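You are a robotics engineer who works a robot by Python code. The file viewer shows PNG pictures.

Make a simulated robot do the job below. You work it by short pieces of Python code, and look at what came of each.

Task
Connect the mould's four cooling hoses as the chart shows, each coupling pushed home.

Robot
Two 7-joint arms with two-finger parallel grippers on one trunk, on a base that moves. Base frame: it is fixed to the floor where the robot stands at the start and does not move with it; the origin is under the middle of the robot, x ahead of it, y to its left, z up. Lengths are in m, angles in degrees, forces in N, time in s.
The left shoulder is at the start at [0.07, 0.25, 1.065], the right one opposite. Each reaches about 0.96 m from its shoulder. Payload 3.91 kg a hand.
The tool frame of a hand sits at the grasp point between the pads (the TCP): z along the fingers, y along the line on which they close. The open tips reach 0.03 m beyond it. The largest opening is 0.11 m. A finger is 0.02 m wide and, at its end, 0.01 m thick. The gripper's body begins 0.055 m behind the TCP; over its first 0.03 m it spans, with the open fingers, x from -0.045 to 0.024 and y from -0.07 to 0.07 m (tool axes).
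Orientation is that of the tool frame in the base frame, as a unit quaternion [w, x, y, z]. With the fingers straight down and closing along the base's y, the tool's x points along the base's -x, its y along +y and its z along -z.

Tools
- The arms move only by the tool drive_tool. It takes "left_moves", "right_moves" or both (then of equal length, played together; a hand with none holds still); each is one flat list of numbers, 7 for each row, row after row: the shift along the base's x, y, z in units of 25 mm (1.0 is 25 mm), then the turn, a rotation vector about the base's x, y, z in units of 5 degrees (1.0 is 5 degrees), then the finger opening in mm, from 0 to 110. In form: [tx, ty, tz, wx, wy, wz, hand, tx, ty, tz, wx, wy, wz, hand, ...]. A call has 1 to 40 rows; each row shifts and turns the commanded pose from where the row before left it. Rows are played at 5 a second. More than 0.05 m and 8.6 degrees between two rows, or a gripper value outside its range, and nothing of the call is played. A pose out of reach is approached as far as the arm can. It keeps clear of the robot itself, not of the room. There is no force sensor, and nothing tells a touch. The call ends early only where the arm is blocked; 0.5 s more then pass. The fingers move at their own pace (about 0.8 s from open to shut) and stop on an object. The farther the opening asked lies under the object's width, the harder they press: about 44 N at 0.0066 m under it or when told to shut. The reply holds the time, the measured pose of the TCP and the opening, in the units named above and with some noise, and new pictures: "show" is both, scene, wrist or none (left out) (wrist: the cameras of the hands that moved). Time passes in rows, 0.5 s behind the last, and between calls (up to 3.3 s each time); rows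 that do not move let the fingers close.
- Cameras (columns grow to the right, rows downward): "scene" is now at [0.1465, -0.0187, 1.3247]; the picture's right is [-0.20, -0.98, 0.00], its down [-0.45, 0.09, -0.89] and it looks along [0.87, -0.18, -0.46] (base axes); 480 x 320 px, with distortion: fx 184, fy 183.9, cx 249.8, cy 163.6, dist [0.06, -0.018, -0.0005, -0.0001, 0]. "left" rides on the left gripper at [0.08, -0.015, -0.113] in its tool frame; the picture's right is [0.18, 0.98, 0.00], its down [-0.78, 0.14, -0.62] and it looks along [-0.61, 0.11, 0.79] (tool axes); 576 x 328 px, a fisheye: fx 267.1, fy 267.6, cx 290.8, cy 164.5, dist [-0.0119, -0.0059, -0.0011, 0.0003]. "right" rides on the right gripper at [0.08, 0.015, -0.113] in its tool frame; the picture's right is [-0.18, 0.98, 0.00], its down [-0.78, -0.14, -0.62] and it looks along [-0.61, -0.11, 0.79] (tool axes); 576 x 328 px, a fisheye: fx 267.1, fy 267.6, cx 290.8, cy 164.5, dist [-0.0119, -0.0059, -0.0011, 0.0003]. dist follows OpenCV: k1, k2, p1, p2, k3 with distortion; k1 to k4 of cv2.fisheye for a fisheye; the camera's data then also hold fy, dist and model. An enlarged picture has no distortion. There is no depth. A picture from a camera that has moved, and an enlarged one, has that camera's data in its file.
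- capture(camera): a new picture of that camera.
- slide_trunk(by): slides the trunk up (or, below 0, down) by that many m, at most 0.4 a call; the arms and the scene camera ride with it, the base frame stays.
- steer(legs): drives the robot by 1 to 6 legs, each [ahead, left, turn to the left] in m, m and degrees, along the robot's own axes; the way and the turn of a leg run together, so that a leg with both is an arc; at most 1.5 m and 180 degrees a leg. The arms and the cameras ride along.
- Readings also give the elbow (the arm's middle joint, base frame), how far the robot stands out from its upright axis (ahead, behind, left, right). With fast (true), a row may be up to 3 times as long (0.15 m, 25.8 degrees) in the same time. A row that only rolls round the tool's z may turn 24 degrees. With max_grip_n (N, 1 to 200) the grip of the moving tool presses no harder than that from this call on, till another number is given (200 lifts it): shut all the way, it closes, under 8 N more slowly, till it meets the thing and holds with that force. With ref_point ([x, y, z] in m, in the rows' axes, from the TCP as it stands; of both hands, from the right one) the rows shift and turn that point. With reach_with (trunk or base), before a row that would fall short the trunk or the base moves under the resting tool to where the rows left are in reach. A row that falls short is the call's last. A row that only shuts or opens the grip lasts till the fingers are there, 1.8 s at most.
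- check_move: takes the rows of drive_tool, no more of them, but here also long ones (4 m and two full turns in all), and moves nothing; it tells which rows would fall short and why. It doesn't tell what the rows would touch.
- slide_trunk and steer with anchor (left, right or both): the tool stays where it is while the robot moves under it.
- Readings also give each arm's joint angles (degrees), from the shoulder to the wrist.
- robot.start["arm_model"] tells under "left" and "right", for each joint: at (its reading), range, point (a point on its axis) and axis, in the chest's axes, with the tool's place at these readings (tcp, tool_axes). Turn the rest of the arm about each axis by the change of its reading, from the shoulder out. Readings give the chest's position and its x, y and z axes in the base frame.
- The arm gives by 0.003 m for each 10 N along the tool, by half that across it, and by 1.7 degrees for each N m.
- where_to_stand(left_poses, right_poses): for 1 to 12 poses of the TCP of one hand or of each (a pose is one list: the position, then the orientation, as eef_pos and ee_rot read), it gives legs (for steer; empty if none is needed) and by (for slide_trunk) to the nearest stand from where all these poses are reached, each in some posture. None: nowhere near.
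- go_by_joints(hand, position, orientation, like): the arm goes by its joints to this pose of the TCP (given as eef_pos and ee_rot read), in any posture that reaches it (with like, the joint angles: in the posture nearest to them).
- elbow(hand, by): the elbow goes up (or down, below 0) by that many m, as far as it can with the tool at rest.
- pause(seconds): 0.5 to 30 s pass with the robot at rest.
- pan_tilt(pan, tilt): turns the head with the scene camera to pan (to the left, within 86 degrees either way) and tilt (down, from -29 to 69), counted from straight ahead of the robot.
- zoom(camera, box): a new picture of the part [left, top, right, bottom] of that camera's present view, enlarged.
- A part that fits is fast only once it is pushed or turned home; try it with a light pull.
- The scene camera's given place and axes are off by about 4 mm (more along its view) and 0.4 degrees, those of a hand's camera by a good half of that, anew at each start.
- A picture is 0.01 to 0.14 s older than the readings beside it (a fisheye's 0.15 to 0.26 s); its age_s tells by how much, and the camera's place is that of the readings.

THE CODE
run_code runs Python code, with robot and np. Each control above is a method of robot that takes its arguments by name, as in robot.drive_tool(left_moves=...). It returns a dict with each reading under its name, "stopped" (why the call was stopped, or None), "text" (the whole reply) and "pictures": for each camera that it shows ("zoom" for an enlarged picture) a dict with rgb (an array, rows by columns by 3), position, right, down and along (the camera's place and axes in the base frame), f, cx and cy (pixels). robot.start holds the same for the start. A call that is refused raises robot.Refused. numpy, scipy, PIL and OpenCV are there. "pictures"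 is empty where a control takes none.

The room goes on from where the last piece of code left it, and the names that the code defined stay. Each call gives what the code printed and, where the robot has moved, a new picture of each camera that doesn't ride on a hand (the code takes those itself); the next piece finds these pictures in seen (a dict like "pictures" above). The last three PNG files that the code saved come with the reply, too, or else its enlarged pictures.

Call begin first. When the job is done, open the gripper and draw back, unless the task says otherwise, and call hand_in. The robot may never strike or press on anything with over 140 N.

Request:
begin()

```text
The code runs in /workdir/runs/start0.
clock: 0.0
left_eef_pos: [0.6309, 0.2299, 1.0702]
left_ee_rot: [-0.001, 0.0, 1.0, 0.0]
left_gripper_width: 0.1101
left_joint angles: [95.4, 36.7, -68.0, 85.9, 92.6, -115.3, 50.5]
left_elbow: [0.4003, 0.4719, 1.1034]
right_eef_pos: [0.4785, -0.6301, 1.0758]
right_ee_rot: [-0.001, -0.001, 1.0, 0.001]
right_gripper_width: 0.1099
right_joint angles: [101.9, 1.2, 72.8, 86.1, 78.9, 107.3, 89.1]
right_elbow: [0.4593, -0.279, 1.1558]
trunk travel left (down, up): [-0.5, 0.44]
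robot x, y, heading: [-0.0029, 0.0013, -0.2]
stands out: [0.689, 0.29, 0.559, 0.7]
chest position: [0.0044, -0.0004, 1.0659]
chest axes: [[1.0, 0.0, -0.0044], [0.0, 1.0, 0.0002], [0.0044, -0.0002, 1.0]]
head pan, tilt: [-11.5, 27.1]
at 0 s; pictures: scene
```

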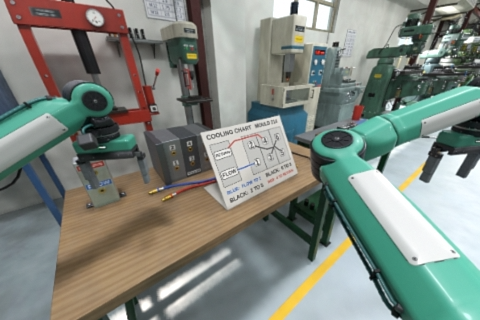

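```python
from PIL import Image
import cv2
def save(p,name,scale=1):
    im=Image.fromarray(p['rgb'] if isinstance(p,dict) else p)
    if scale!=1: im=im.resize((int(im.width*scale),int(im.height*scale)),Image.LANCZOS)
    im.save(name)
print(robot.start.keys())
print(robot.start['arm_model'])
r=robot.zoom(camera='scene',box=[195,110,305,215]); save(r['pictures']['zoom'],'a.png')
print({k:v for k,v in r['pictures']['zoom'].items() if k!='rgb'}, r['pictures']['zoom']['rgb'].shape)
r=robot.zoom(camera='scene',box=[130,115,230,205]); save(r['pictures']['zoom'],'b.png')
r=robot.zoom(camera='scene',box=[60,130,160,220]); save(r['pictures']['zoom'],'c.png')
```

```text
dict_keys(['stopped', 'text', 'clock', 'left_eef_pos', 'left_ee_rot', 'left_gripper_width', 'left_joint angles', 'left_elbow', 'right_eef_pos', 'right_ee_rot', 'right_gripper_width', 'right_joint angles', 'right_elbow', 'trunk travel left (down, up)', 'robot x, y, heading', 'stands out', 'chest position', 'chest axes', 'head pan, tilt', 'pictures', 'arm_model'])
{'left': {'at': [95.38, 36.74, -68.01, 85.88, 92.65, -115.29, 50.55], 'range': [[-66.0, 170.0], [-23.0, 147.0], [-147.0, 147.0], [2.0, 144.0], [-164.0, 164.0], [-115.0, 115.0], [-172.0, 172.0]], 'point': [[0.0653, 0.1746, 0.0006], [0.0653, 0.2502, 0.0006], [0.161, 0.322, 0.01], [0.3946, 0.4746, 0.0405], [0.4774, 0.405, 0.0926], [0.6212, 0.2293, 0.2012], [0.6216, 0.2293, 0.1462]], 'axis': [[0.0, -1.0, 0.0002], [-0.0981, 0.0002, 0.9952], [-0.7975, -0.5982, -0.0785], [0.3139, -0.3002, -0.9008], [-0.5712, 0.6981, -0.4317], [-0.7721, -0.6355, -0.0059], [-0.0077, 0.0001, 1.0]], 'slides': [False, False, False, False, False, False, False], 'tcp': [0.6226, 0.2293, 0.0112], 'tool_axes': [[-1.0, 0.0, -0.0077], [0.0, 1.0, -0.0001], [0.0077, -0.0001, -1.0]]}, 'right':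 {'at': [101.95, 1.19, 72.81, 86.13, 78.87, 107.34, 89.12], 'range': [[-66.0, 170.0], [-23.0, 147.0], [-147.0, 147.0], [2.0, 144.0], [-164.0, 164.0], [-115.0, 115.0], [-172.0, 172.0]], 'point': [[0.0653, -0.1742, 0.0007], [0.0653, -0.2498, 0.0007], [0.1826, -0.2523, 0.026], [0.4546, -0.2772, 0.0909], [0.4723, -0.3893, 0.1301], [0.4683, -0.6294, 0.2051], [0.4688, -0.6294, 0.1501]], 'axis': [[0.0, -1.0, 0.0002], [0.2113, -0.0002, -0.9774], [0.9772, -0.0207, 0.2113], [0.1959, -0.2956, -0.935], [-0.0158, -0.9543, 0.2984], [0.9999, -0.0142, 0.0076], [0.0075, -0.0005, -1.0]], 'slides': [False, False, False, False, False, False, False], 'tcp': [0.4698, -0.6295, 0.0152], 'tool_axes': [[-1.0, -0.0011, -0.0075], [-0.0011, 1.0, -0.0006], [0.0075, -0.0005, -1.0]]}}
{'position': array([ 0.1465, -0.0187,  1.3247]), 'right': array([-1.993e-01, -9.799e-01,  7.000e-04]), 'down': array([-0.4504,  0.091 , -0.8882]), 'along': array([ 0.8703, -0.1773, -0.4595]), 'f': 563.0, 'cx': 239.3, 'cy': 163.2, 'age_s': 0.043} (320, 480, 3)
at 0 s; pictures: a.png, b.png, c.png
```

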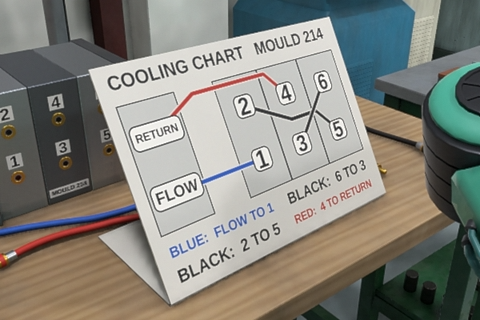

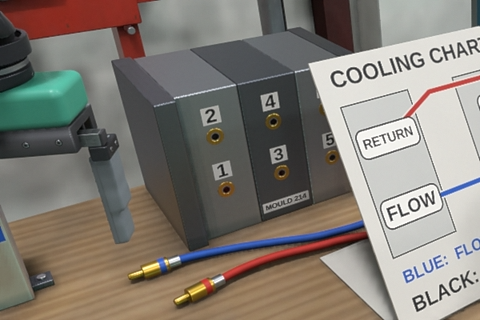

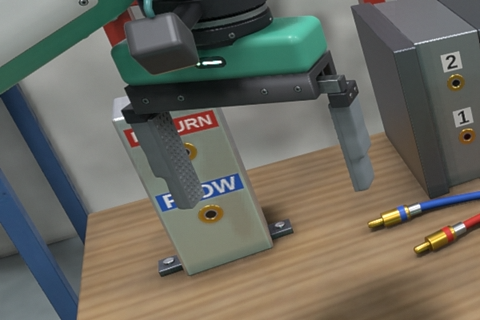

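```python
def info(p): return {k:(np.round(v,4).tolist() if isinstance(v,np.ndarray) else v) for k,v in p.items() if k!='rgb'}
for c,n in (('left','a.png'),('right','b.png'),('scene','c.png')):
    r=robot.capture(camera=c); p=r['pictures'][c]; print(info(p)); save(p,n,2)
print(r['text'])
```

```text
{'position': [0.552, 0.2155, 1.183], 'right': [-0.1777, 0.9841, 0.0007], 'down': [0.7768, 0.1397, 0.6141], 'along': [0.6042, 0.1097, -0.7892], 'f': 267.1, 'cx': 290.8, 'cy': 164.5, 'fy': 267.6, 'dist': [-0.0119, -0.0059, -0.0011, 0.0003], 'model': 'fisheye', 'age_s': 0.208}
{'position': [0.3998, -0.6157, 1.1884], 'right': [0.1779, 0.9841, -0.0007], 'down': [0.776, -0.1398, 0.615], 'along': [0.605, -0.11, -0.7885], 'f': 267.1, 'cx': 290.8, 'cy': 164.5, 'fy': 267.6, 'dist': [-0.0119, -0.0059, -0.0011, 0.0003], 'model': 'fisheye', 'age_s': 0.223}
{'position': [0.1465, -0.0187, 1.3247], 'right': [-0.1993, -0.9799, 0.0007], 'down': [-0.4504, 0.091, -0.8882], 'along': [0.8703, -0.1773, -0.4595], 'f': 184.0, 'cx': 249.8, 'cy': 163.6, 'fy': 183.9, 'dist': [0.06, -0.018, -0.0005, -0.0001, 0.0], 'model': 'radial', 'age_s': 0.043}
taken
at 0 s; pictures: a.png, b.png, c.png
```

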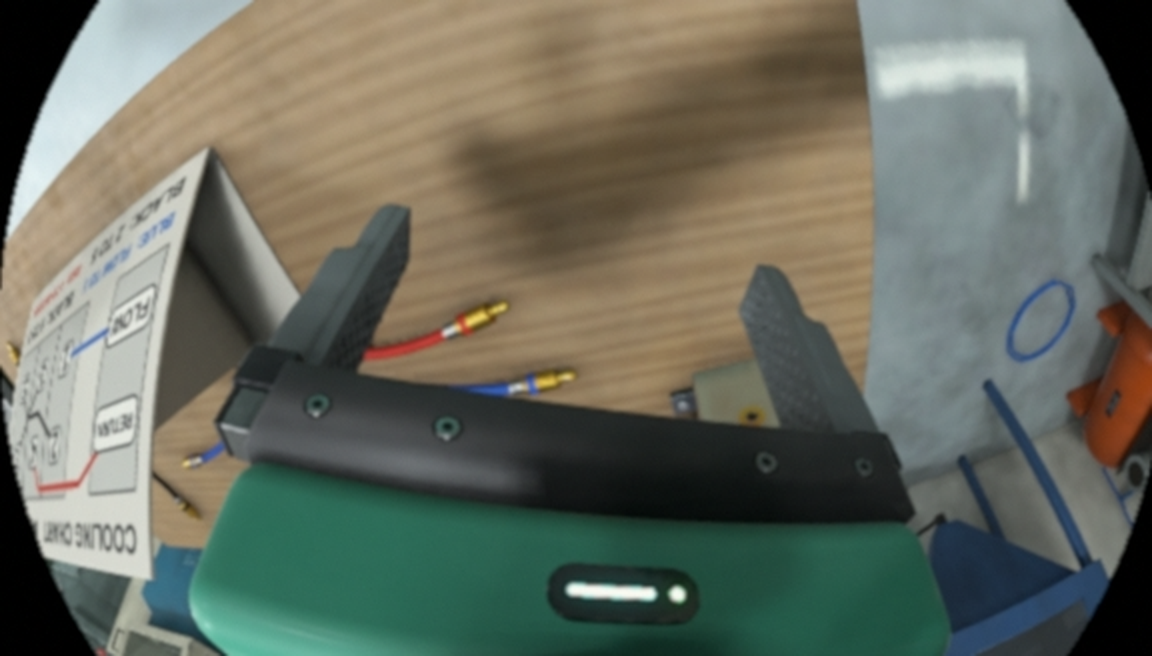

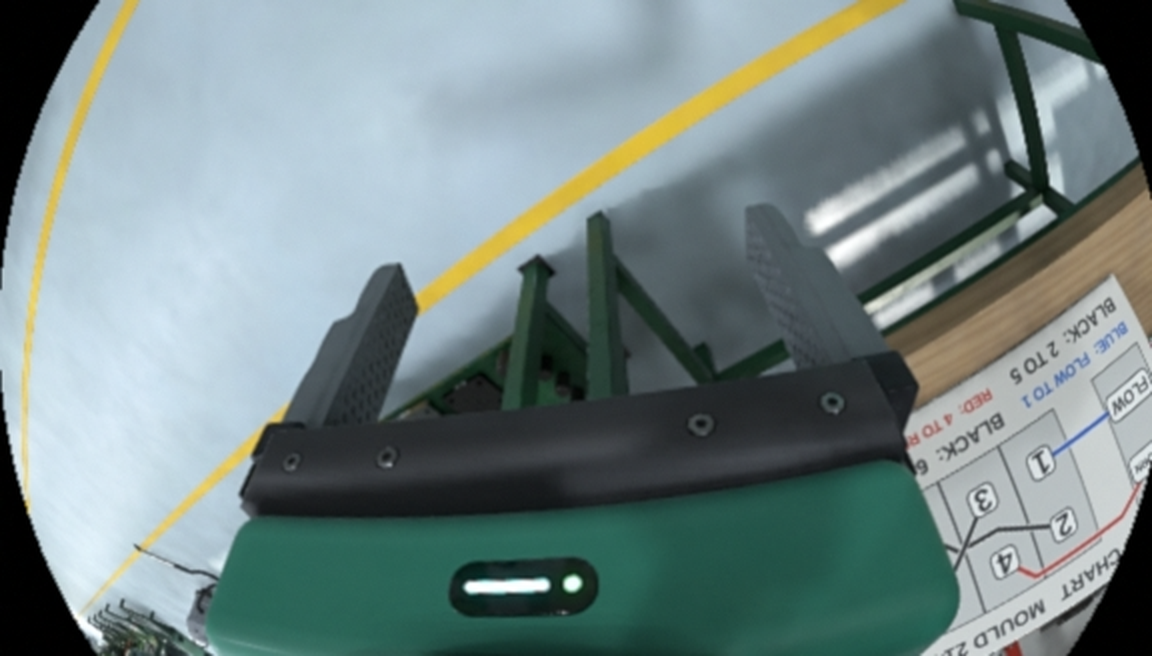

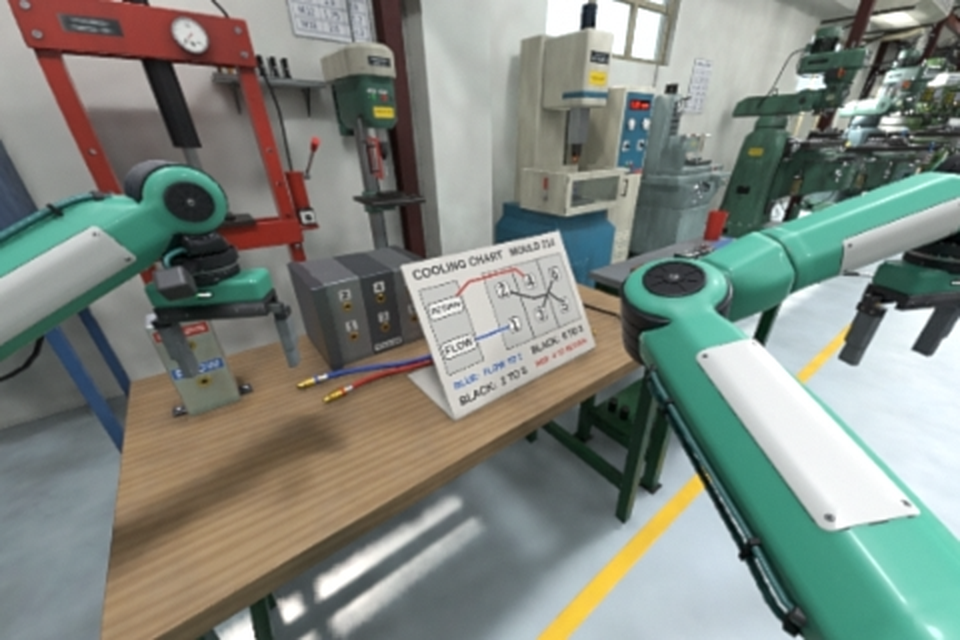

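```python
from scipy.spatial.transform import Rotation as Rot
def ray(p,u,v):
    x=(u-p['cx'])/p['f']; y=(v-p['cy'])/p.get('fy',p['f'])
    m=p.get('model')
    if m=='fisheye':
        K=np.array([[p['f'],0,p['cx']],[0,p['fy'],p['cy']],[0,0,1.]])
        td=np.hypot(x,y); k=p['dist']; t=td
        for _ in range(20):
            t=td/(1+k[0]*t**2+k[1]*t**4+k[2]*t**6+k[3]*t**8)
        s=np.sin(t)/max(td,1e-9); d=np.array([x*s,y*s,np.cos(t)])
    elif m=='radial':
        K=np.array([[p['f'],0,p['cx']],[0,p['fy'],p['cy']],[0,0,1.]])
        q=cv2.undistortPointsIter(np.array([[[u,v]]],float),K,np.array(p['dist'],float),None,None,(3,50,1e-9))[0,0]
        d=np.array([q[0],q[1],1])
    else: d=np.array([x,y,1.])
    w=d[0]*np.array(p['right'])+d[1]*np.array(p['down'])+d[2]*np.array(p['along'])
    return np.array(p['position'],float), w/np.linalg.norm(w)
def proj(p,X):
    X=np.asarray(X,float)-np.array(p['position'])
    x,y,z=X@np.array(p['right']),X@np.array(p['down']),X@np.array(p['along'])
    m=p.get('model')
    if m=='fisheye':
        r=np.hypot(x,y); t=np.arctan2(r,z); k=p['dist']
        td=t*(1+k[0]*t**2+k[1]*t**4+k[2]*t**6+k[3]*t**8)
        a,b=x/max(r,1e-9)*td,y/max(r,1e-9)*td
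    elif m=='radial':
        a,b=x/z,y/z; k1,k2,p1,p2,k3=p['dist']; r2=a*a+b*b; g=1+k1*r2+k2*r2**2+k3*r2**3
        a,b=a*g+2*p1*a*b+p2*(r2+2*a*a), b*g+p1*(r2+2*b*b)+2*p2*a*b
    else: a,b=x/z,y/z
    return np.array([p['cx']+p['f']*a,p['cy']+p.get('fy',p['f'])*b])
def tri(*obs):
    A=np.zeros((3,3));b=np.zeros(3);R=[]
    for p,u,v in obs:
        o,d=ray(p,u,v); M=np.eye(3)-np.outer(d,d); A+=M;b+=M@o;R.append((o,M))
    X=np.linalg.solve(A,b)
    return X,[round(float(np.linalg.norm(M@(X-o))*1000),1) for o,M in R]
def onz(p,u,v,z):
    o,d=ray(p,u,v); return o+d*(z-o[2])/d[2]
def onplane(p,u,v,P,n):
    o,d=ray(p,u,v); return o+d*((np.array(P)-o)@n)/(d@n)
np.set_printoptions(precision=4,suppress=True)
S0=robot.capture(camera='scene')['pictures']['scene']
Z0a=robot.zoom(camera='scene',box=[195,110,305,215])['pictures']['zoom']
Z0b=robot.zoom(camera='scene',box=[130,115,230,205])['pictures']['zoom']
Z0c=robot.zoom(camera='scene',box=[60,130,160,220])['pictures']['zoom']
r=robot.slide_trunk(by=0.35); print(r['text'])
r=robot.pan_tilt(pan=-5,tilt=42); S1=r['pictures']['scene']; save(S1,'a.png',2); print(info(S1))
```

```text
clock: 4.9
left_eef_pos: [0.6318, 0.2293, 1.4189]
left_ee_rot: [-0.001, 0.0, 1.0, 0.0]
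left_gripper_width: 0.1101
left_joint angles: [95.1, 36.8, -67.7, 86.1, 92.6, -115.5, 50.7]
left_elbow: [0.4007, 0.4748, 1.4534]
right_eef_pos: [0.4809, -0.6299, 1.4243]
right_ee_rot: [-0.002, -0.001, 1.0, 0.001]
right_gripper_width: 0.1099
right_joint angles: [101.8, 1.2, 72.8, 86.3, 78.9, 107.3, 88.9]
right_elbow: [0.4611, -0.2794, 1.5038]
trunk travel left (down, up): [-0.85, 0.09]
robot x, y, heading: [-0.0029, 0.0013, -0.2]
stands out: [0.69, 0.29, 0.559, 0.7]
chest position: [0.0064, 0.0002, 1.4148]
chest axes: [[1.0, 0.0, -0.0046], [0.0, 1.0, 0.0002], [0.0046, -0.0002, 1.0]]
head pan, tilt: [-11.5, 27.1]
{'position': [0.1415, -0.0077, 1.6517], 'right': [-0.0866, -0.9962, 0.0002], 'down': [-0.6708, 0.0582, -0.7393], 'along': [0.7365, -0.0642, -0.6734], 'f': 184.0, 'cx': 249.8, 'cy': 163.6, 'fy': 183.9, 'dist': [0.06, -0.018, -0.0005, -0.0001, 0.0], 'model': 'radial', 'age_s': 0.044}
at 6 s; pictures: scene, a.png
```

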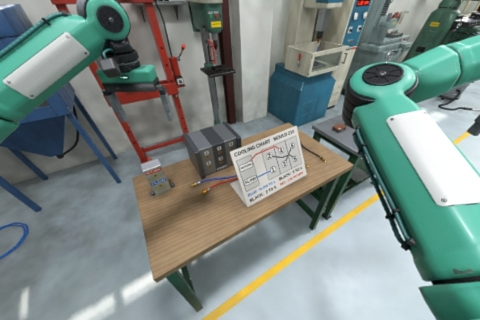

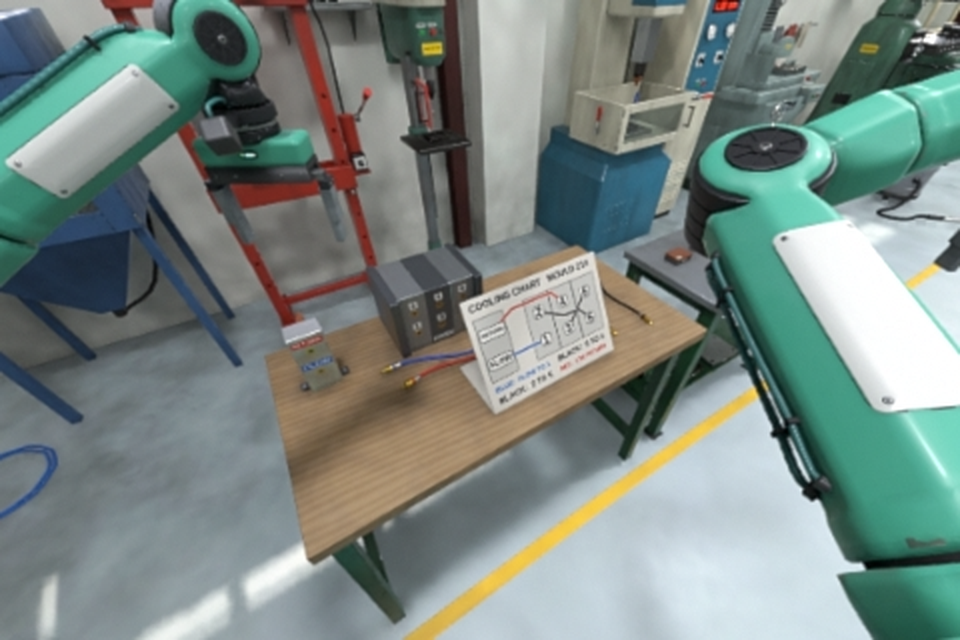

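```python
Z1a=robot.zoom(camera='scene',box=[220,115,340,215])['pictures']['zoom']
Z1b=robot.zoom(camera='scene',box=[170,115,260,200])['pictures']['zoom']
Z1c=robot.zoom(camera='scene',box=[125,150,200,205])['pictures']['zoom']
save(Z1a,'a.png',2);save(Z1b,'b.png',2);save(Z1c,'c.png',2)
```

```text
at 6 s; pictures: a.png, b.png, c.png
```

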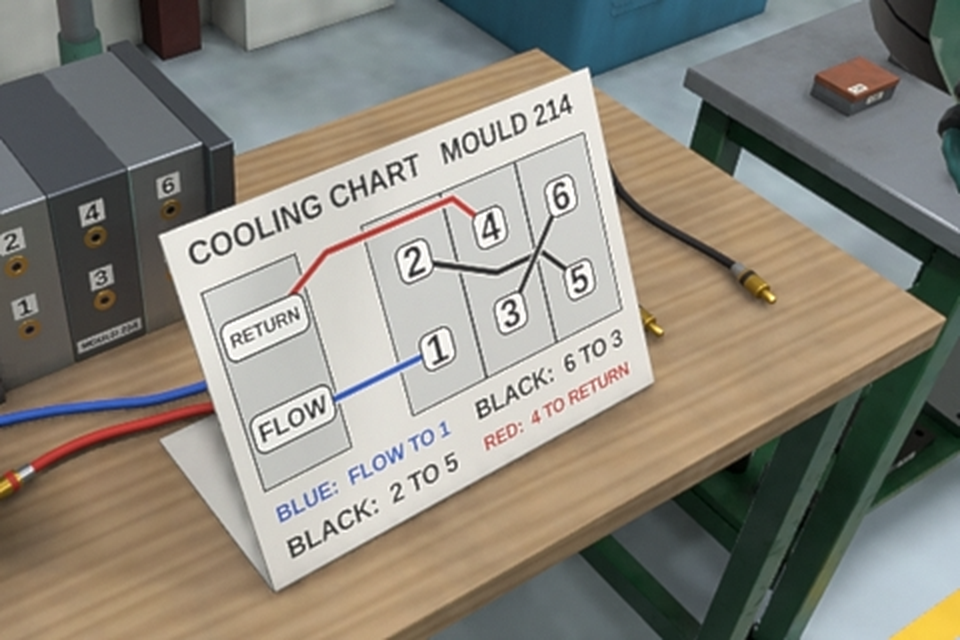

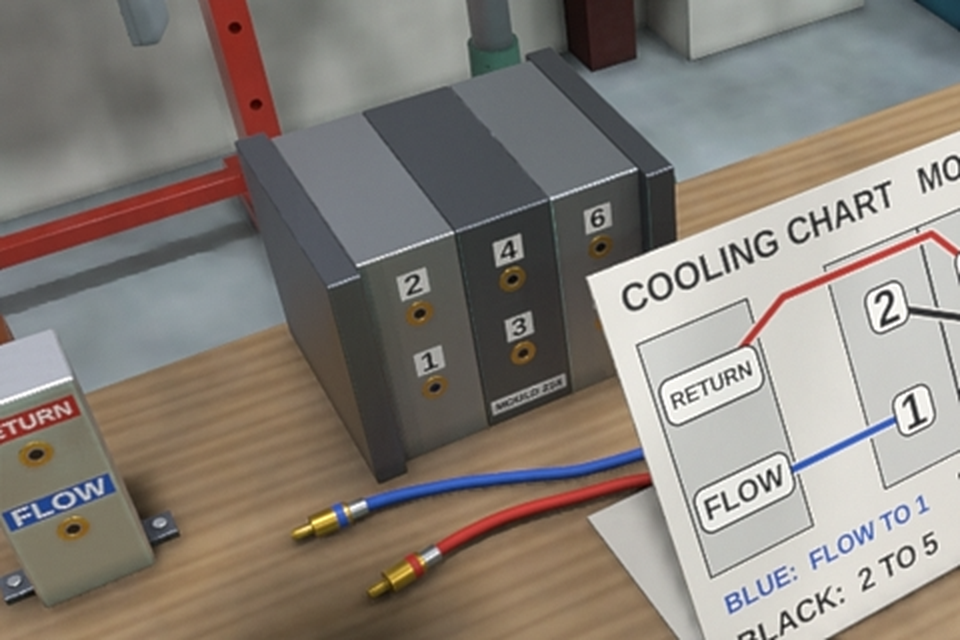

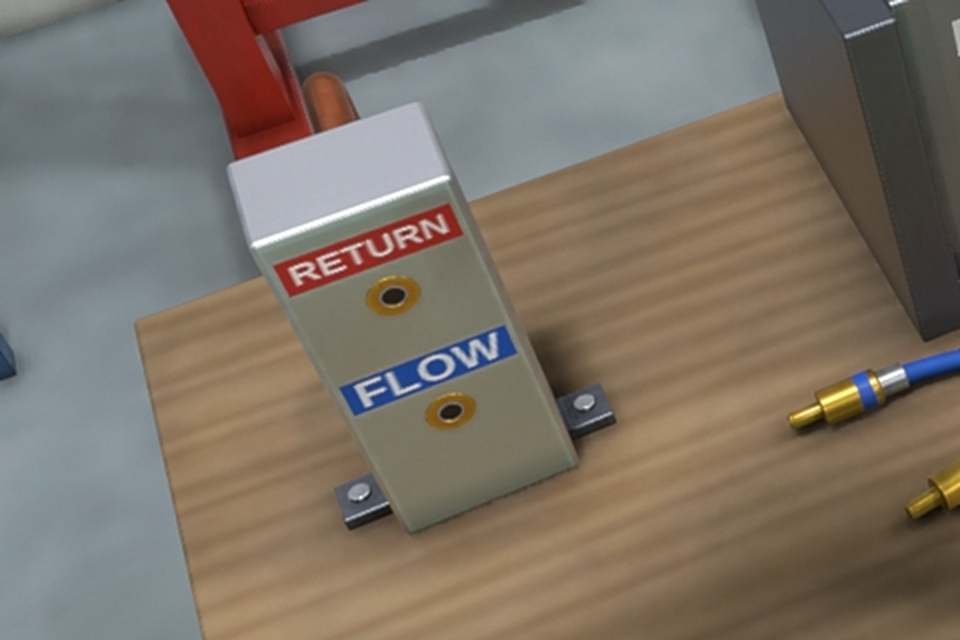

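```python
def T(n,*o):
    X,e=tri(*o); print(n,X,e); return X
h=lambda p,u,v:(p,u/2-.25,v/2-.25)
T('p1',(Z0b,226,189),h(Z1b,433,386))
T('p2',(Z0b,215,136),h(Z1b,420,313))
T('p3',(Z0b,282,172),h(Z1b,523,352))
T('p4',(Z0b,274,121),h(Z1b,512,279))
T('flow',(Z0c,210,213),h(Z1c,451,411))
T('bluetip',(Z0b,129,277),h(Z1b,293,535))
T('redtip',(Z0b,175,302),h(Z1b,369,594))
T('chartTL',(Z0a,90,69),h(Z1a,160,236))
T('chartTR',(Z0a,329,17),h(Z1a,588,68))
T('chartBL',(Z0a,171,304),h(Z1a,275,590))
T('chartBR',(Z0a,385,192),h(Z1a,653,383))
T('chartbackL',(Z0a,99,237),h(Z1a,160,440))
T('mouldFL bottom',(Z0b,191,250),h(Z1b,379,481))
T('man FL bottom',(Z0c,189,275),h(Z1c,412,532))
T('man FR bottom',(Z0c,273,246),h(Z1c,578,465))
```

```text
p1 [0.9471 0.1612 0.9131] [0.2, 0.2]
p2 [0.9429 0.1597 0.9904] [0.5, 0.5]
p3 [0.9789 0.0925 0.9149] [0.0, 0.0]
p4 [0.9774 0.0926 0.9905] [0.4, 0.4]
flow [0.8177 0.3991 0.9167] [0.5, 0.5]
bluetip [0.8524 0.2668 0.8568] [0.5, 0.5]
redtip [0.7905 0.2034 0.8577] [0.2, 0.2]
chartTL [0.8158 0.0269 1.1162] [0.5, 0.5]
chartTR [ 1.0167 -0.3438  1.1164] [0.1, 0.1]
chartBL [ 0.6883 -0.0436  0.8523] [0.2, 0.2]
chartBR [ 0.8802 -0.412   0.8592] [0.2, 0.2]
chartbackL [0.8596 0.0467 0.8475] [0.1, 0.1]
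mouldFL bottom [0.9106 0.21   0.8487] [0.1, 0.1]
man FL bottom [0.8037 0.4338 0.8512] [0.7, 0.7]
man FR bottom [0.8365 0.3645 0.8533] [0.1, 0.1]
at 6 s; pictures: none, as the robot has not moved
```

```python
TH=np.radians(27.0)
def setTH(t):
    global TH,A,B,RB
    TH=np.radians(t);A=np.array([np.cos(TH),np.sin(TH),0]);B=np.array([-np.sin(TH),np.cos(TH),0]);RB=np.array([A,B,[0,0,1]]).T
setTH(27)
def tob(X): return RB.T@np.asarray(X)
def fromb(X): return RB@np.asarray(X)
for n,(u,v) in dict(FL=(310,562),FR=(706,330),BL=(265,355),BR=(576,246)).items():
    X=onz(S1,u/2-.25,v/2-.25,0.85); print(n,X,tob(X))
for n,(u,v) in dict(blk1=(775,301),blk2=(661,334),FR=(946,317),BR=(538,48),front=(390,638)).items():
    X=onz(Z1a,u/2-.25,v/2-.25,0.855); print(n,X,tob(X))
```

```text
FL [0.4002 0.3264 0.85  ] [0.5048 0.1091 0.85  ]
FR [ 0.9511 -0.7317  0.85  ] [ 0.5152 -1.0837  0.85  ]
BL [0.959  0.6132 0.85  ] [1.1329 0.1109 0.85  ]
BR [ 1.5041 -0.45    0.85  ] [ 1.1358 -1.0838  0.85  ]
blk1 [ 0.9859 -0.573   0.855 ] [ 0.6183 -0.9582  0.855 ]
blk2 [ 0.9486 -0.443   0.855 ] [ 0.6441 -0.8254  0.855 ]
FR [ 0.9481 -0.7331  0.855 ] [ 0.5119 -1.0836  0.855 ]
BR [ 1.4995 -0.4558  0.855 ] [ 1.1291 -1.0868  0.855 ]
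front [ 0.6355 -0.1282  0.855 ] [ 0.5081 -0.4027  0.855 ]
at 6 s; pictures: none, as the robot has not moved
```

```python
r=robot.steer(legs=[[0,0,27.2],[0.08,-0.45,0]]); print(r['text'])
r=robot.pan_tilt(pan=0,tilt=50); S2=r['pictures']['scene']; save(S2,'a.png',2)
for c,n in (('left','b.png'),('right','c.png')):
    p=robot.capture(camera=c)['pictures'][c]; save(p,n,2)
```

```text
clock: 10.7
left_eef_pos: [0.7343, 0.1335, 1.4208]
left_ee_rot: [-0.002, -0.238, 0.971, 0.0]
left_gripper_width: 0.1101
left_joint angles: [95.2, 36.8, -67.7, 86.1, 92.6, -115.5, 50.7]
left_elbow: [0.4129, 0.2429, 1.4522]
right_eef_pos: [0.9957, -0.6983, 1.4242]
right_ee_rot: [-0.001, -0.239, 0.971, 0.001]
right_gripper_width: 0.1099
right_joint angles: [101.9, 1.2, 72.8, 86.3, 78.8, 107.4, 88.9]
right_elbow: [0.8146, -0.3966, 1.5043]
trunk travel left (down, up): [-0.85, 0.09]
robot x, y, heading: [0.2784, -0.3647, 27.8]
stands out: [0.691, 0.29, 0.558, 0.701]
chest position: [0.2842, -0.3595, 1.4153]
chest axes: [[0.886, 0.4637, -0.0047], [-0.4637, 0.886, 0.001], [0.0047, 0.0013, 1.0]]
head pan, tilt: [-5.0, 42.1]
at 12 s; pictures: scene, a.png, b.png, c.png
```

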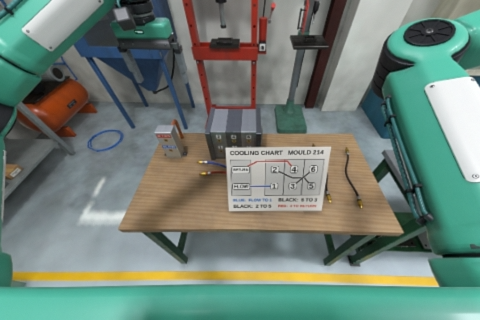

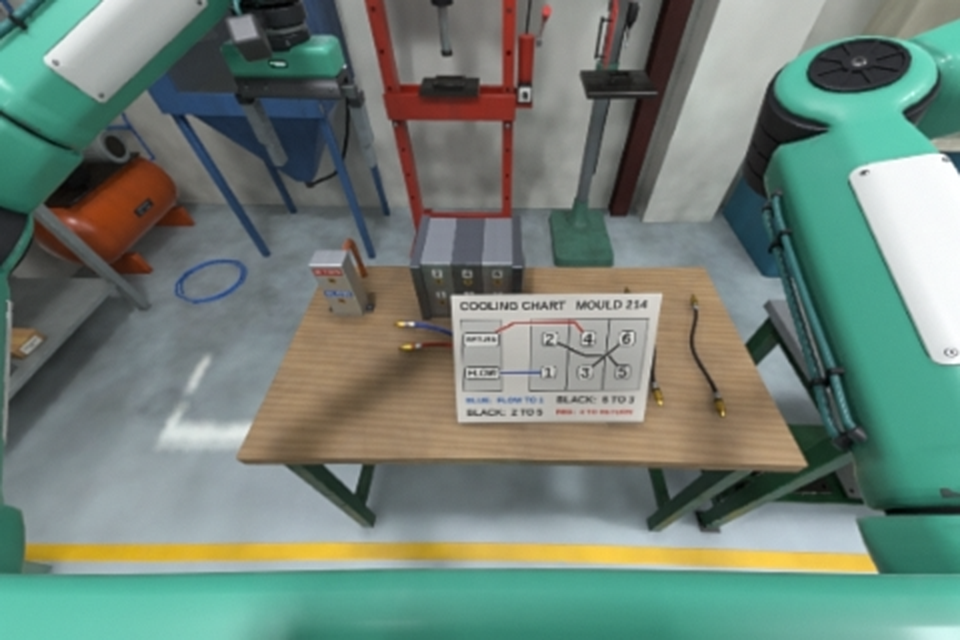

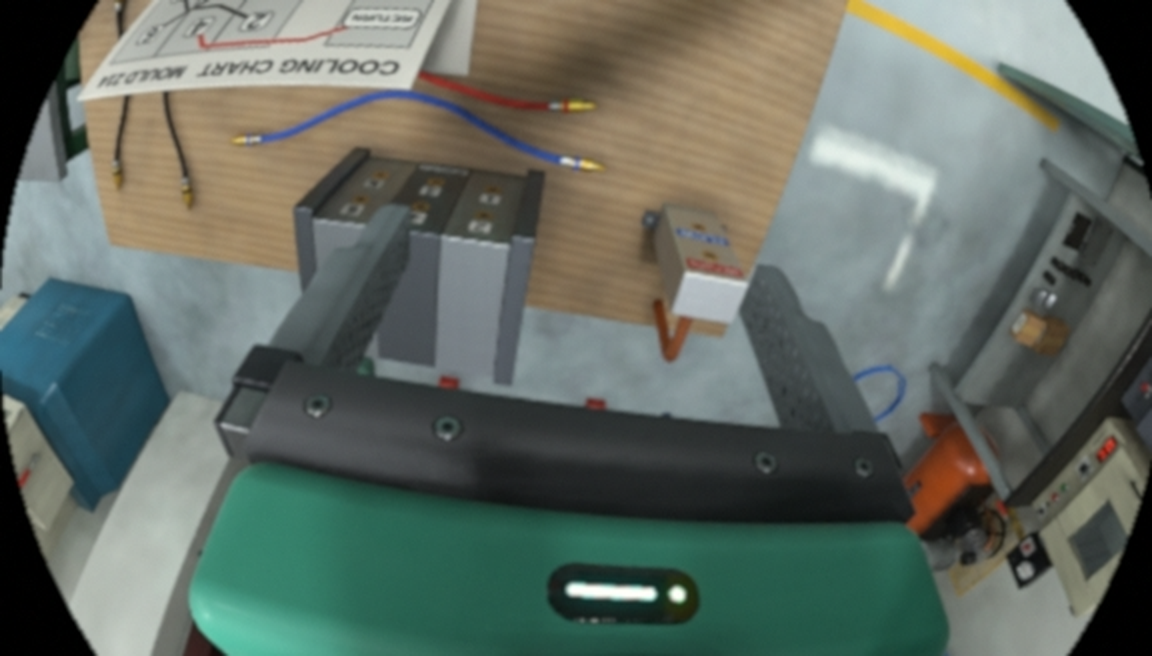

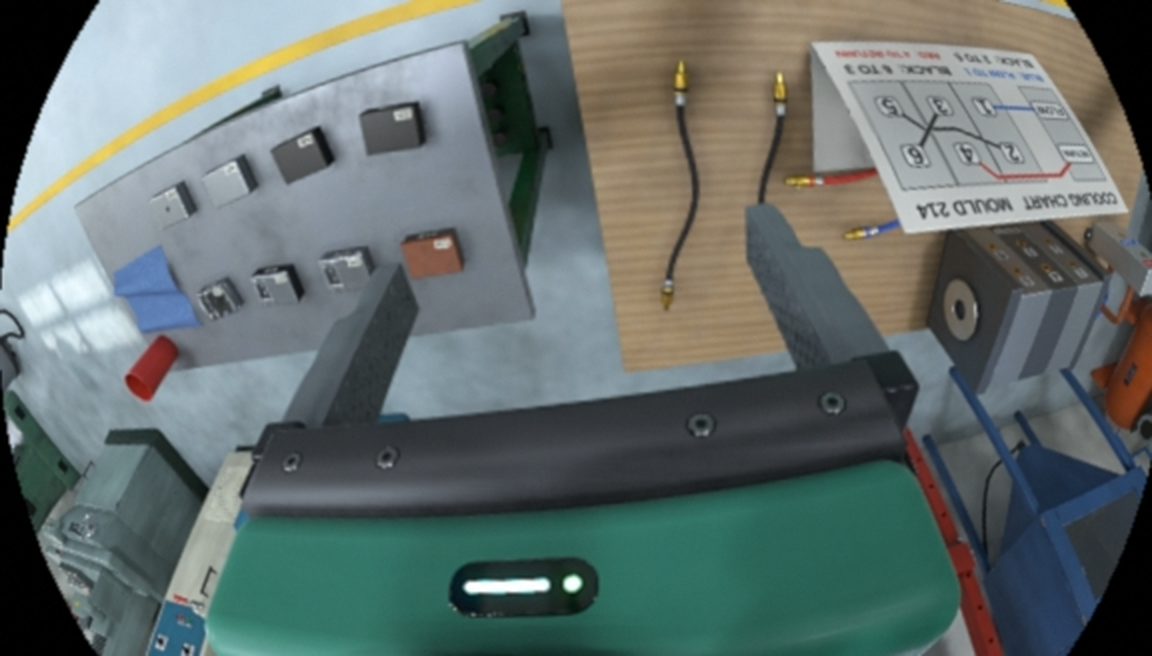

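```python
setTH(27.2)
last=r
def q2R(q): return Rot.from_quat([q[1],q[2],q[3],q[0]]).as_matrix()
def R2q(R):
    x,y,z,w=Rot.from_matrix(R).as_quat(); return [w,x,y,z]
def upd(r):
    global last
    if 'left_eef_pos' in r: last=r
    if r.get('stopped'): print('STOPPED:',r['stopped'])
    return r
def pose(h,r=None):
    r=r or last
    return tob(r[h+'_eef_pos']), RB.T@q2R(r[h+'_ee_rot'])
GR={'left':110.,'right':110.}
def mkrows(p0,R0,p1,R1,g,step=0.03,astep=7,n=None):
    d=fromb(np.asarray(p1)-p0); w=fromb(Rot.from_matrix(R1@R0.T).as_rotvec(degrees=True))
    if n is None: n=max(1,int(np.ceil(max(np.linalg.norm(d)/step,np.linalg.norm(w)/astep))))
    return [list(d/n/0.025)+list(w/n/5)+[g] for _ in range(n)]
def play(h,rows,**kw):
    for i in range(0,len(rows),40):
        r=upd(robot.drive_tool(**{h+'_moves':[float(x) for row in rows[i:i+40] for x in row]},**kw))
        if r.get('stopped'): break
    return r
def st(h):
    p,R=pose(h); print(h,'p',p,'x',R[:,0].round(3),'y',R[:,1].round(3),'z',R[:,2].round(3),'w',last[h+'_gripper_width'],'q',np.round(last[h+'_joint angles']).tolist(),'elb',tob(last[h+'_elbow']).round(3))
def move(h,p=None,R=None,g=None,step=0.03,astep=7,quiet=False,**kw):
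    p0,R0=pose(h)
    p=p0 if p is None else np.asarray(p,float); R=R0 if R is None else R
    if g is not None: GR[h]=g
    r=play(h,mkrows(p0,R0,p,R,GR[h],step,astep),**kw)
    if not quiet: st(h)
    return r
def chk(h,way):
    p0,R0=pose(h); rows=[]
    for p,R in way:
        rows+=mkrows(p0,R0,p,R,GR[h],0.1,25); p0,R0=np.asarray(p,float),R
    r=robot.check_move(**{h+'_moves':[float(x) for row in rows for x in row]}); print(len(rows),'rows:',r['text'])
def cap(c): return robot.capture(camera=c)['pictures'][c]
def zoom(c,box): return robot.zoom(camera=c,box=[float(b) for b in box])['pictures']['zoom']
def Rz(d): return Rot.from_euler('z',d,degrees=True).as_matrix()
def Ry(d): return Rot.from_euler('y',d,degrees=True).as_matrix()
def Rx(d): return Rot.from_euler('x',d,degrees=True).as_matrix()
DOWN=np.diag([-1.,1,-1])
upd(robot.pause(seconds=0.5)); st('left'); st('right')
ZL=zoom('left',[90,0,320,130]); save(ZL,'a.png',2)
ZR=zoom('right',[310,10,540,170]); save(ZR,'b.png',2)
print(info(ZL),ZL['rgb'].shape)
```

```text
left p [ 0.7114 -0.2142  1.4202] x [-1.    -0.006  0.002] y [-0.006  1.     0.   ] z [-0.002  0.    -1.   ] w 0.1101 q [95.0, 37.0, -68.0, 86.0, 93.0, -116.0, 51.0] elb [0.476 0.029 1.454]
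right p [ 0.5663 -1.075   1.4247] x [-1.    -0.008  0.   ] y [-0.008  1.     0.   ] z [ 0.  0. -1.] w 0.1099 q [102.0, 1.0, 73.0, 86.0, 79.0, 107.0, 89.0] elb [ 0.54  -0.722  1.503]
{'position': [0.668, 0.0875, 1.534], 'right': [-0.6135, 0.7897, 0.0018], 'down': [0.6246, 0.4838, 0.613], 'along': [0.4833, 0.3772, -0.79], 'f': 441.6, 'cx': 519.6, 'cy': 529.1, 'age_s': 0.206} (576, 576, 3)
at 12 s; pictures: scene, a.png, b.png
```

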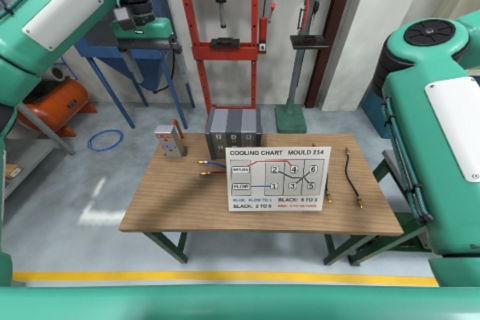

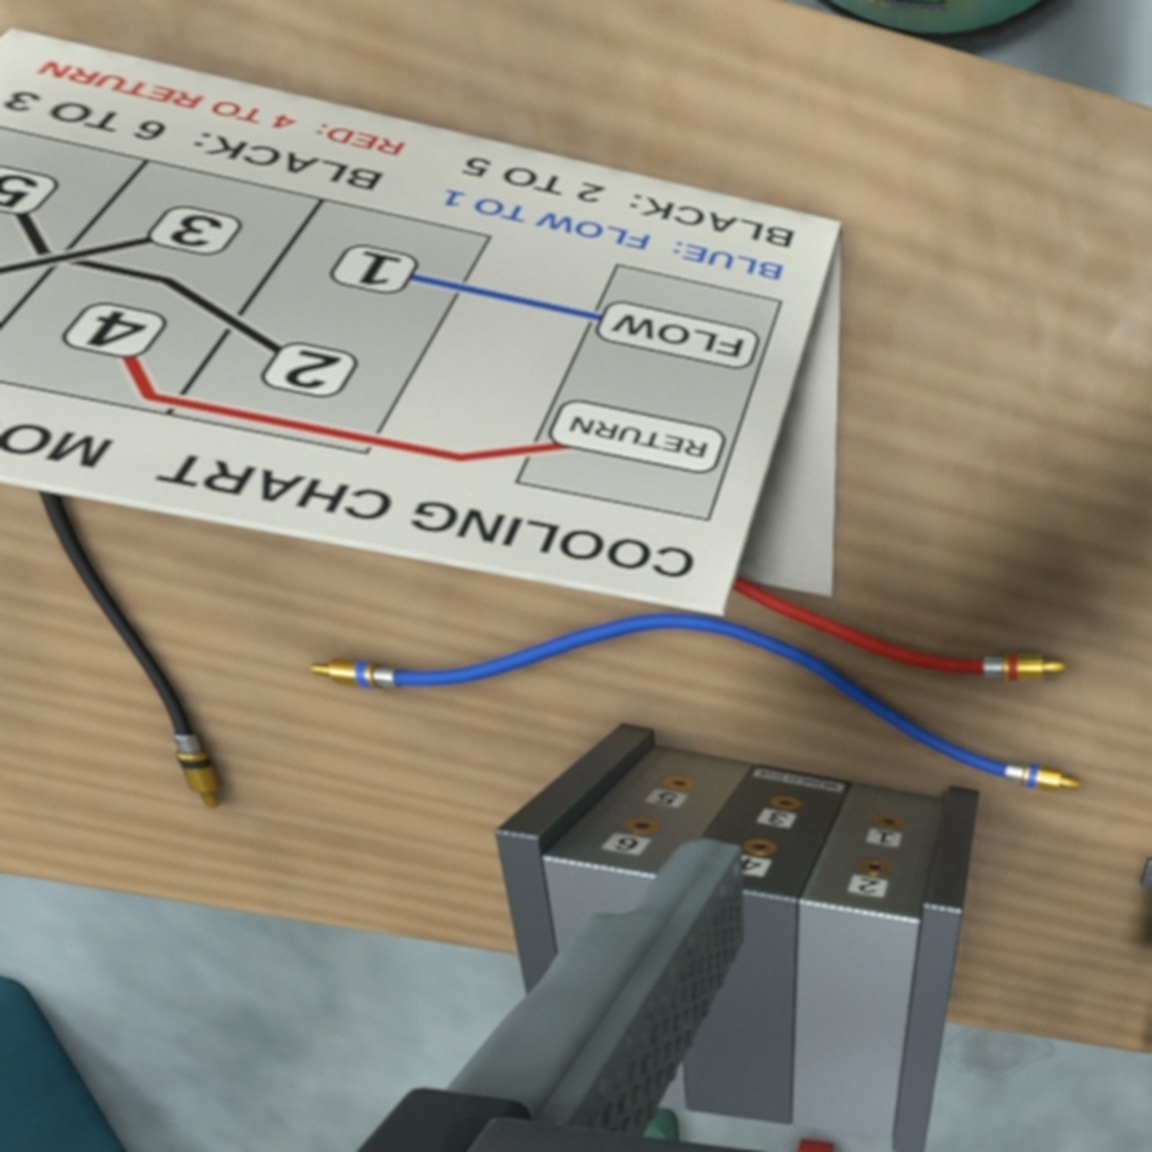

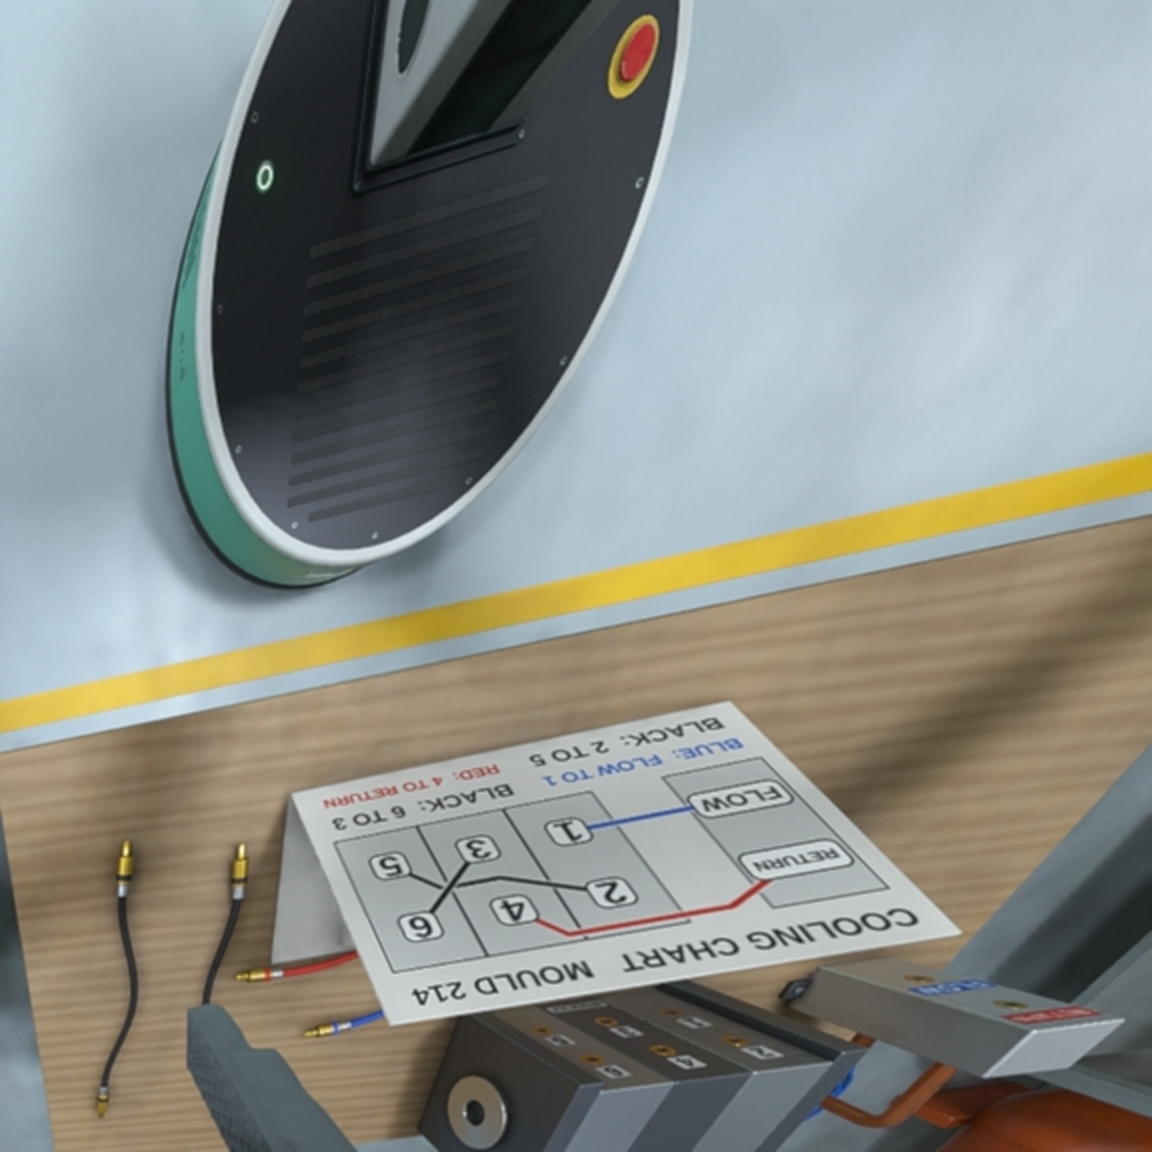

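```python
R1=Rz(-80)@DOWN
chk('left',[([0.80,-0.25,1.30],R1)])
move('left',[0.80,-0.25,1.30],R1)
L1=cap('left'); save(L1,'a.png',2)
ZL1=zoom('left',[170,0,410,200]); save(ZL1,'b.png',2)
```

```text
4 rows: every row is in reach
left p [ 0.8008 -0.2506  1.2999] x [-0.175  0.985  0.002] y [ 0.985  0.175 -0.001] z [-0.001  0.002 -1.   ] w 0.1101 q [95.0, 29.0, -86.0, 71.0, 92.0, -97.0, -38.0] elb [ 0.505 -0.019  1.446]
at 16 s; pictures: scene, a.png, b.png
```

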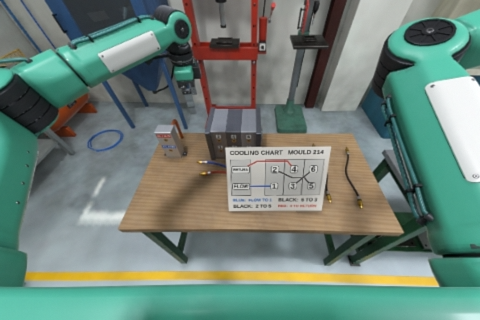

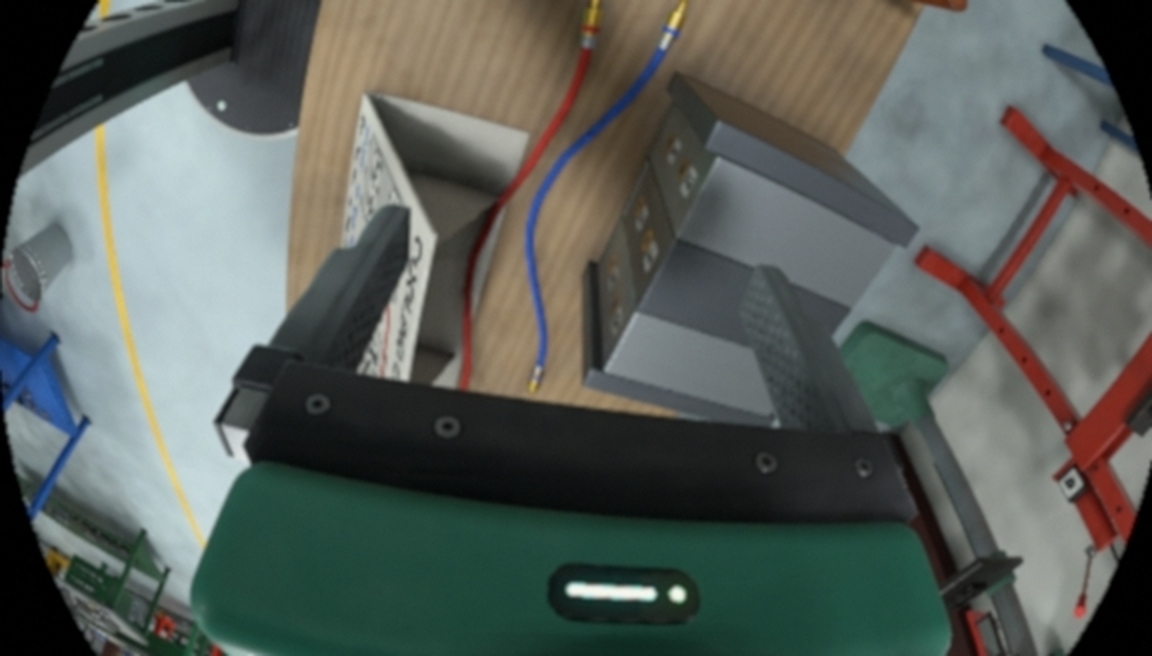

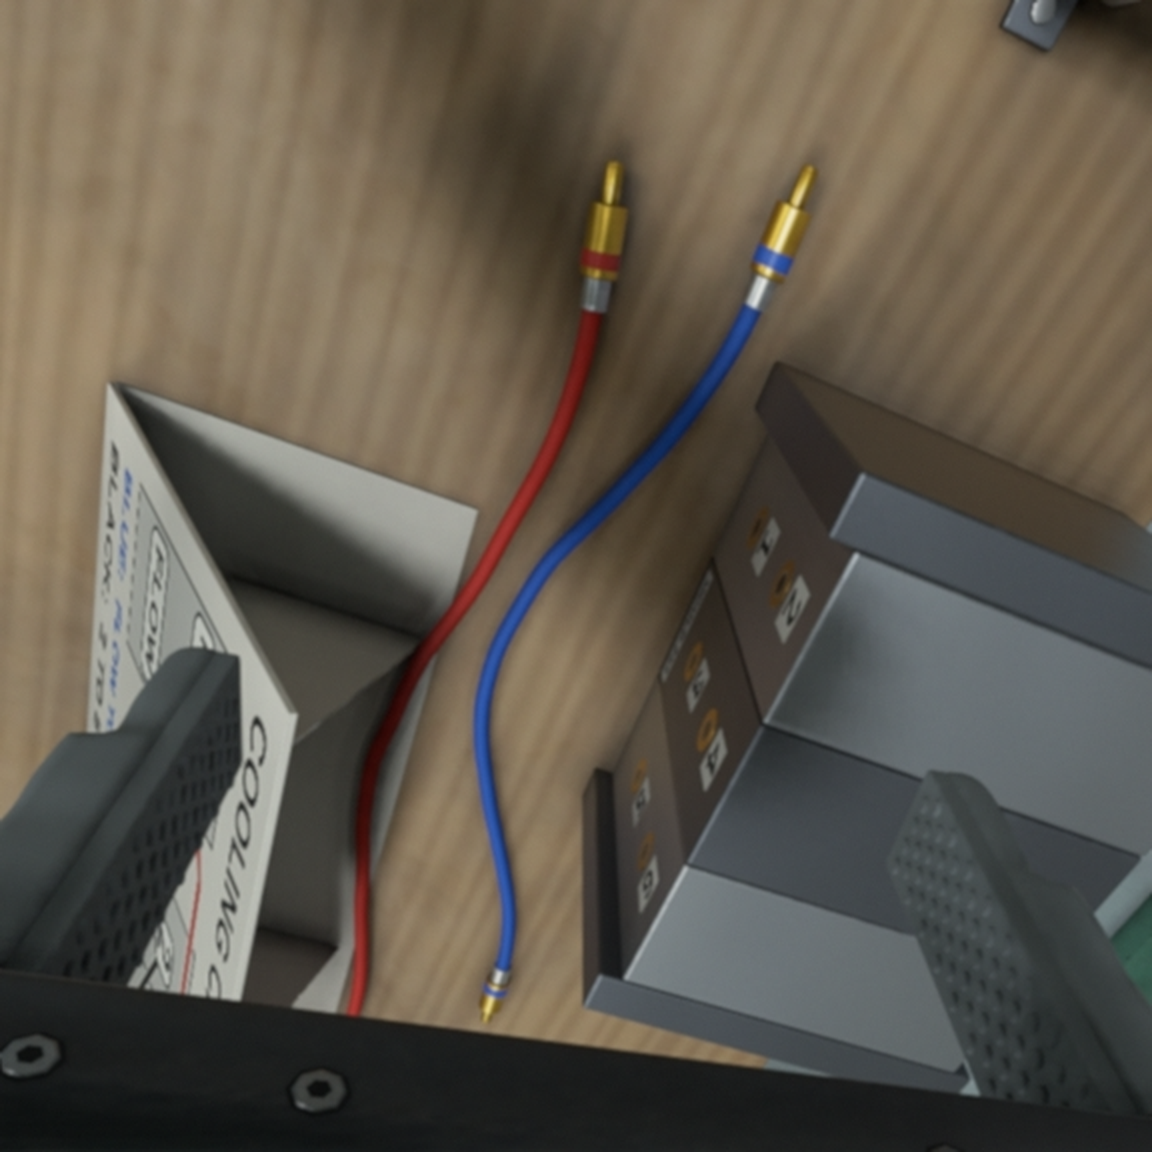

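```python
Za=zoom('left',[215,70,285,150]); save(Za,'a.png',1.5)
Zb=zoom('left',[280,0,360,45]); save(Zb,'b.png',1.5)
Zc=zoom('left',[280,55,370,185]); save(Zc,'c.png',1.5)
print(info(Zb))
hh=lambda p,u,v,s=2:(p,(u+.5)/s-.5,(v+.5)/s-.5)
def OZ(n,p,u,v,z,s=2):
    X=tob(onz(*hh(p,u,v,s),z)); print(n,X); return X
def TB(n,*o):
    X,e=tri(*o); X=tob(X); print(n,X,e); return X
TB('redtip',hh(ZL1,614,161),hh(ZL,1064,666),hh(Z1b,369,594))
TB('bluetip',hh(ZL1,811,166),hh(ZL,1080,785),hh(Z1b,293,535))
TB('bluetip2',hh(ZL1,485,1021),hh(ZL,312,669),hh(ZR,305,1035))
TB('chart TL',hh(ZL1,295,714),hh(ZL,724,612),hh(ZR,961,933))
TB('chart BL',hh(ZL1,110,383),hh(ZL,840,223),hh(ZR,729,702))
TB('chart backL',hh(ZL1,476,511),hh(ZL,832,596))
TB('p1',hh(ZL1,760,527),hh(ZL,888,822),hh(Z1b,433,386))
TB('p2',hh(ZL1,782,584),hh(ZL,874,868),hh(Z1b,420,313))
TB('p3',hh(ZL1,693,661),hh(ZL,785,802),hh(Z1b,523,352))
TB('p4',hh(ZL1,708,730),hh(ZL,759,847),hh(Z1b,512,279))
TB('p5',hh(ZL1,639,777),hh(ZL,679,783))
TB('p6',hh(ZL1,645,852),hh(ZL,642,825),hh(Z1b,600,247))
TB('mould top L',hh(ZL1,833,538),hh(ZL,961,910))
TB('mould top R',hh(ZL1,586,1004),hh(ZL,497,832))
TB('mould face top 12',hh(ZL1,765,724),hh(ZL,800,900))
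```

```text
{'position': [0.7676, 0.1989, 1.4131], 'right': [0.6754, 0.7376, -0.0015], 'down': [0.5826, -0.5322, 0.6142], 'along': [0.4521, -0.4157, -0.7891], 'f': 1621.4, 'cx': 75.4, 'cy': 1271.3, 'age_s': 0.204}
redtip [ 0.7927 -0.1812  0.8623] [3.8, 2.6, 1.3]
bluetip [ 0.8749 -0.1526  0.8633] [3.8, 3.6, 0.8]
bluetip2 [ 0.8964 -0.715   0.8571] [2.7, 3.1, 0.8]
chart TL [ 0.7393 -0.35    1.1124] [3.6, 3.6, 1.2]
chart BL [ 0.5886 -0.3533  0.8533] [3.8, 4.2, 0.7]
chart backL [ 0.777  -0.3435  0.8772] [2.8, 2.8]
p1 [ 0.9076 -0.2885  0.9216] [2.9, 1.3, 1.6]
p2 [ 0.9071 -0.2888  0.9955] [3.0, 2.4, 1.3]
p3 [ 0.9053 -0.3625  0.923 ] [2.4, 1.9, 0.8]
p4 [ 0.9061 -0.3625  0.9964] [2.5, 1.7, 1.2]
p5 [ 0.9013 -0.4315  0.9349] [2.0, 2.0]
p6 [ 0.9046 -0.4359  0.9974] [2.4, 2.0, 0.9]
mould top L [ 0.8654 -0.2319  1.1256] [9.1, 9.1]
mould top R [ 0.8929 -0.4911  1.06  ] [0.6, 0.6]
mould face top 12 [ 0.9015 -0.3211  1.0678] [2.0, 2.0]
at 16 s; pictures: a.png, b.png, c.png
```

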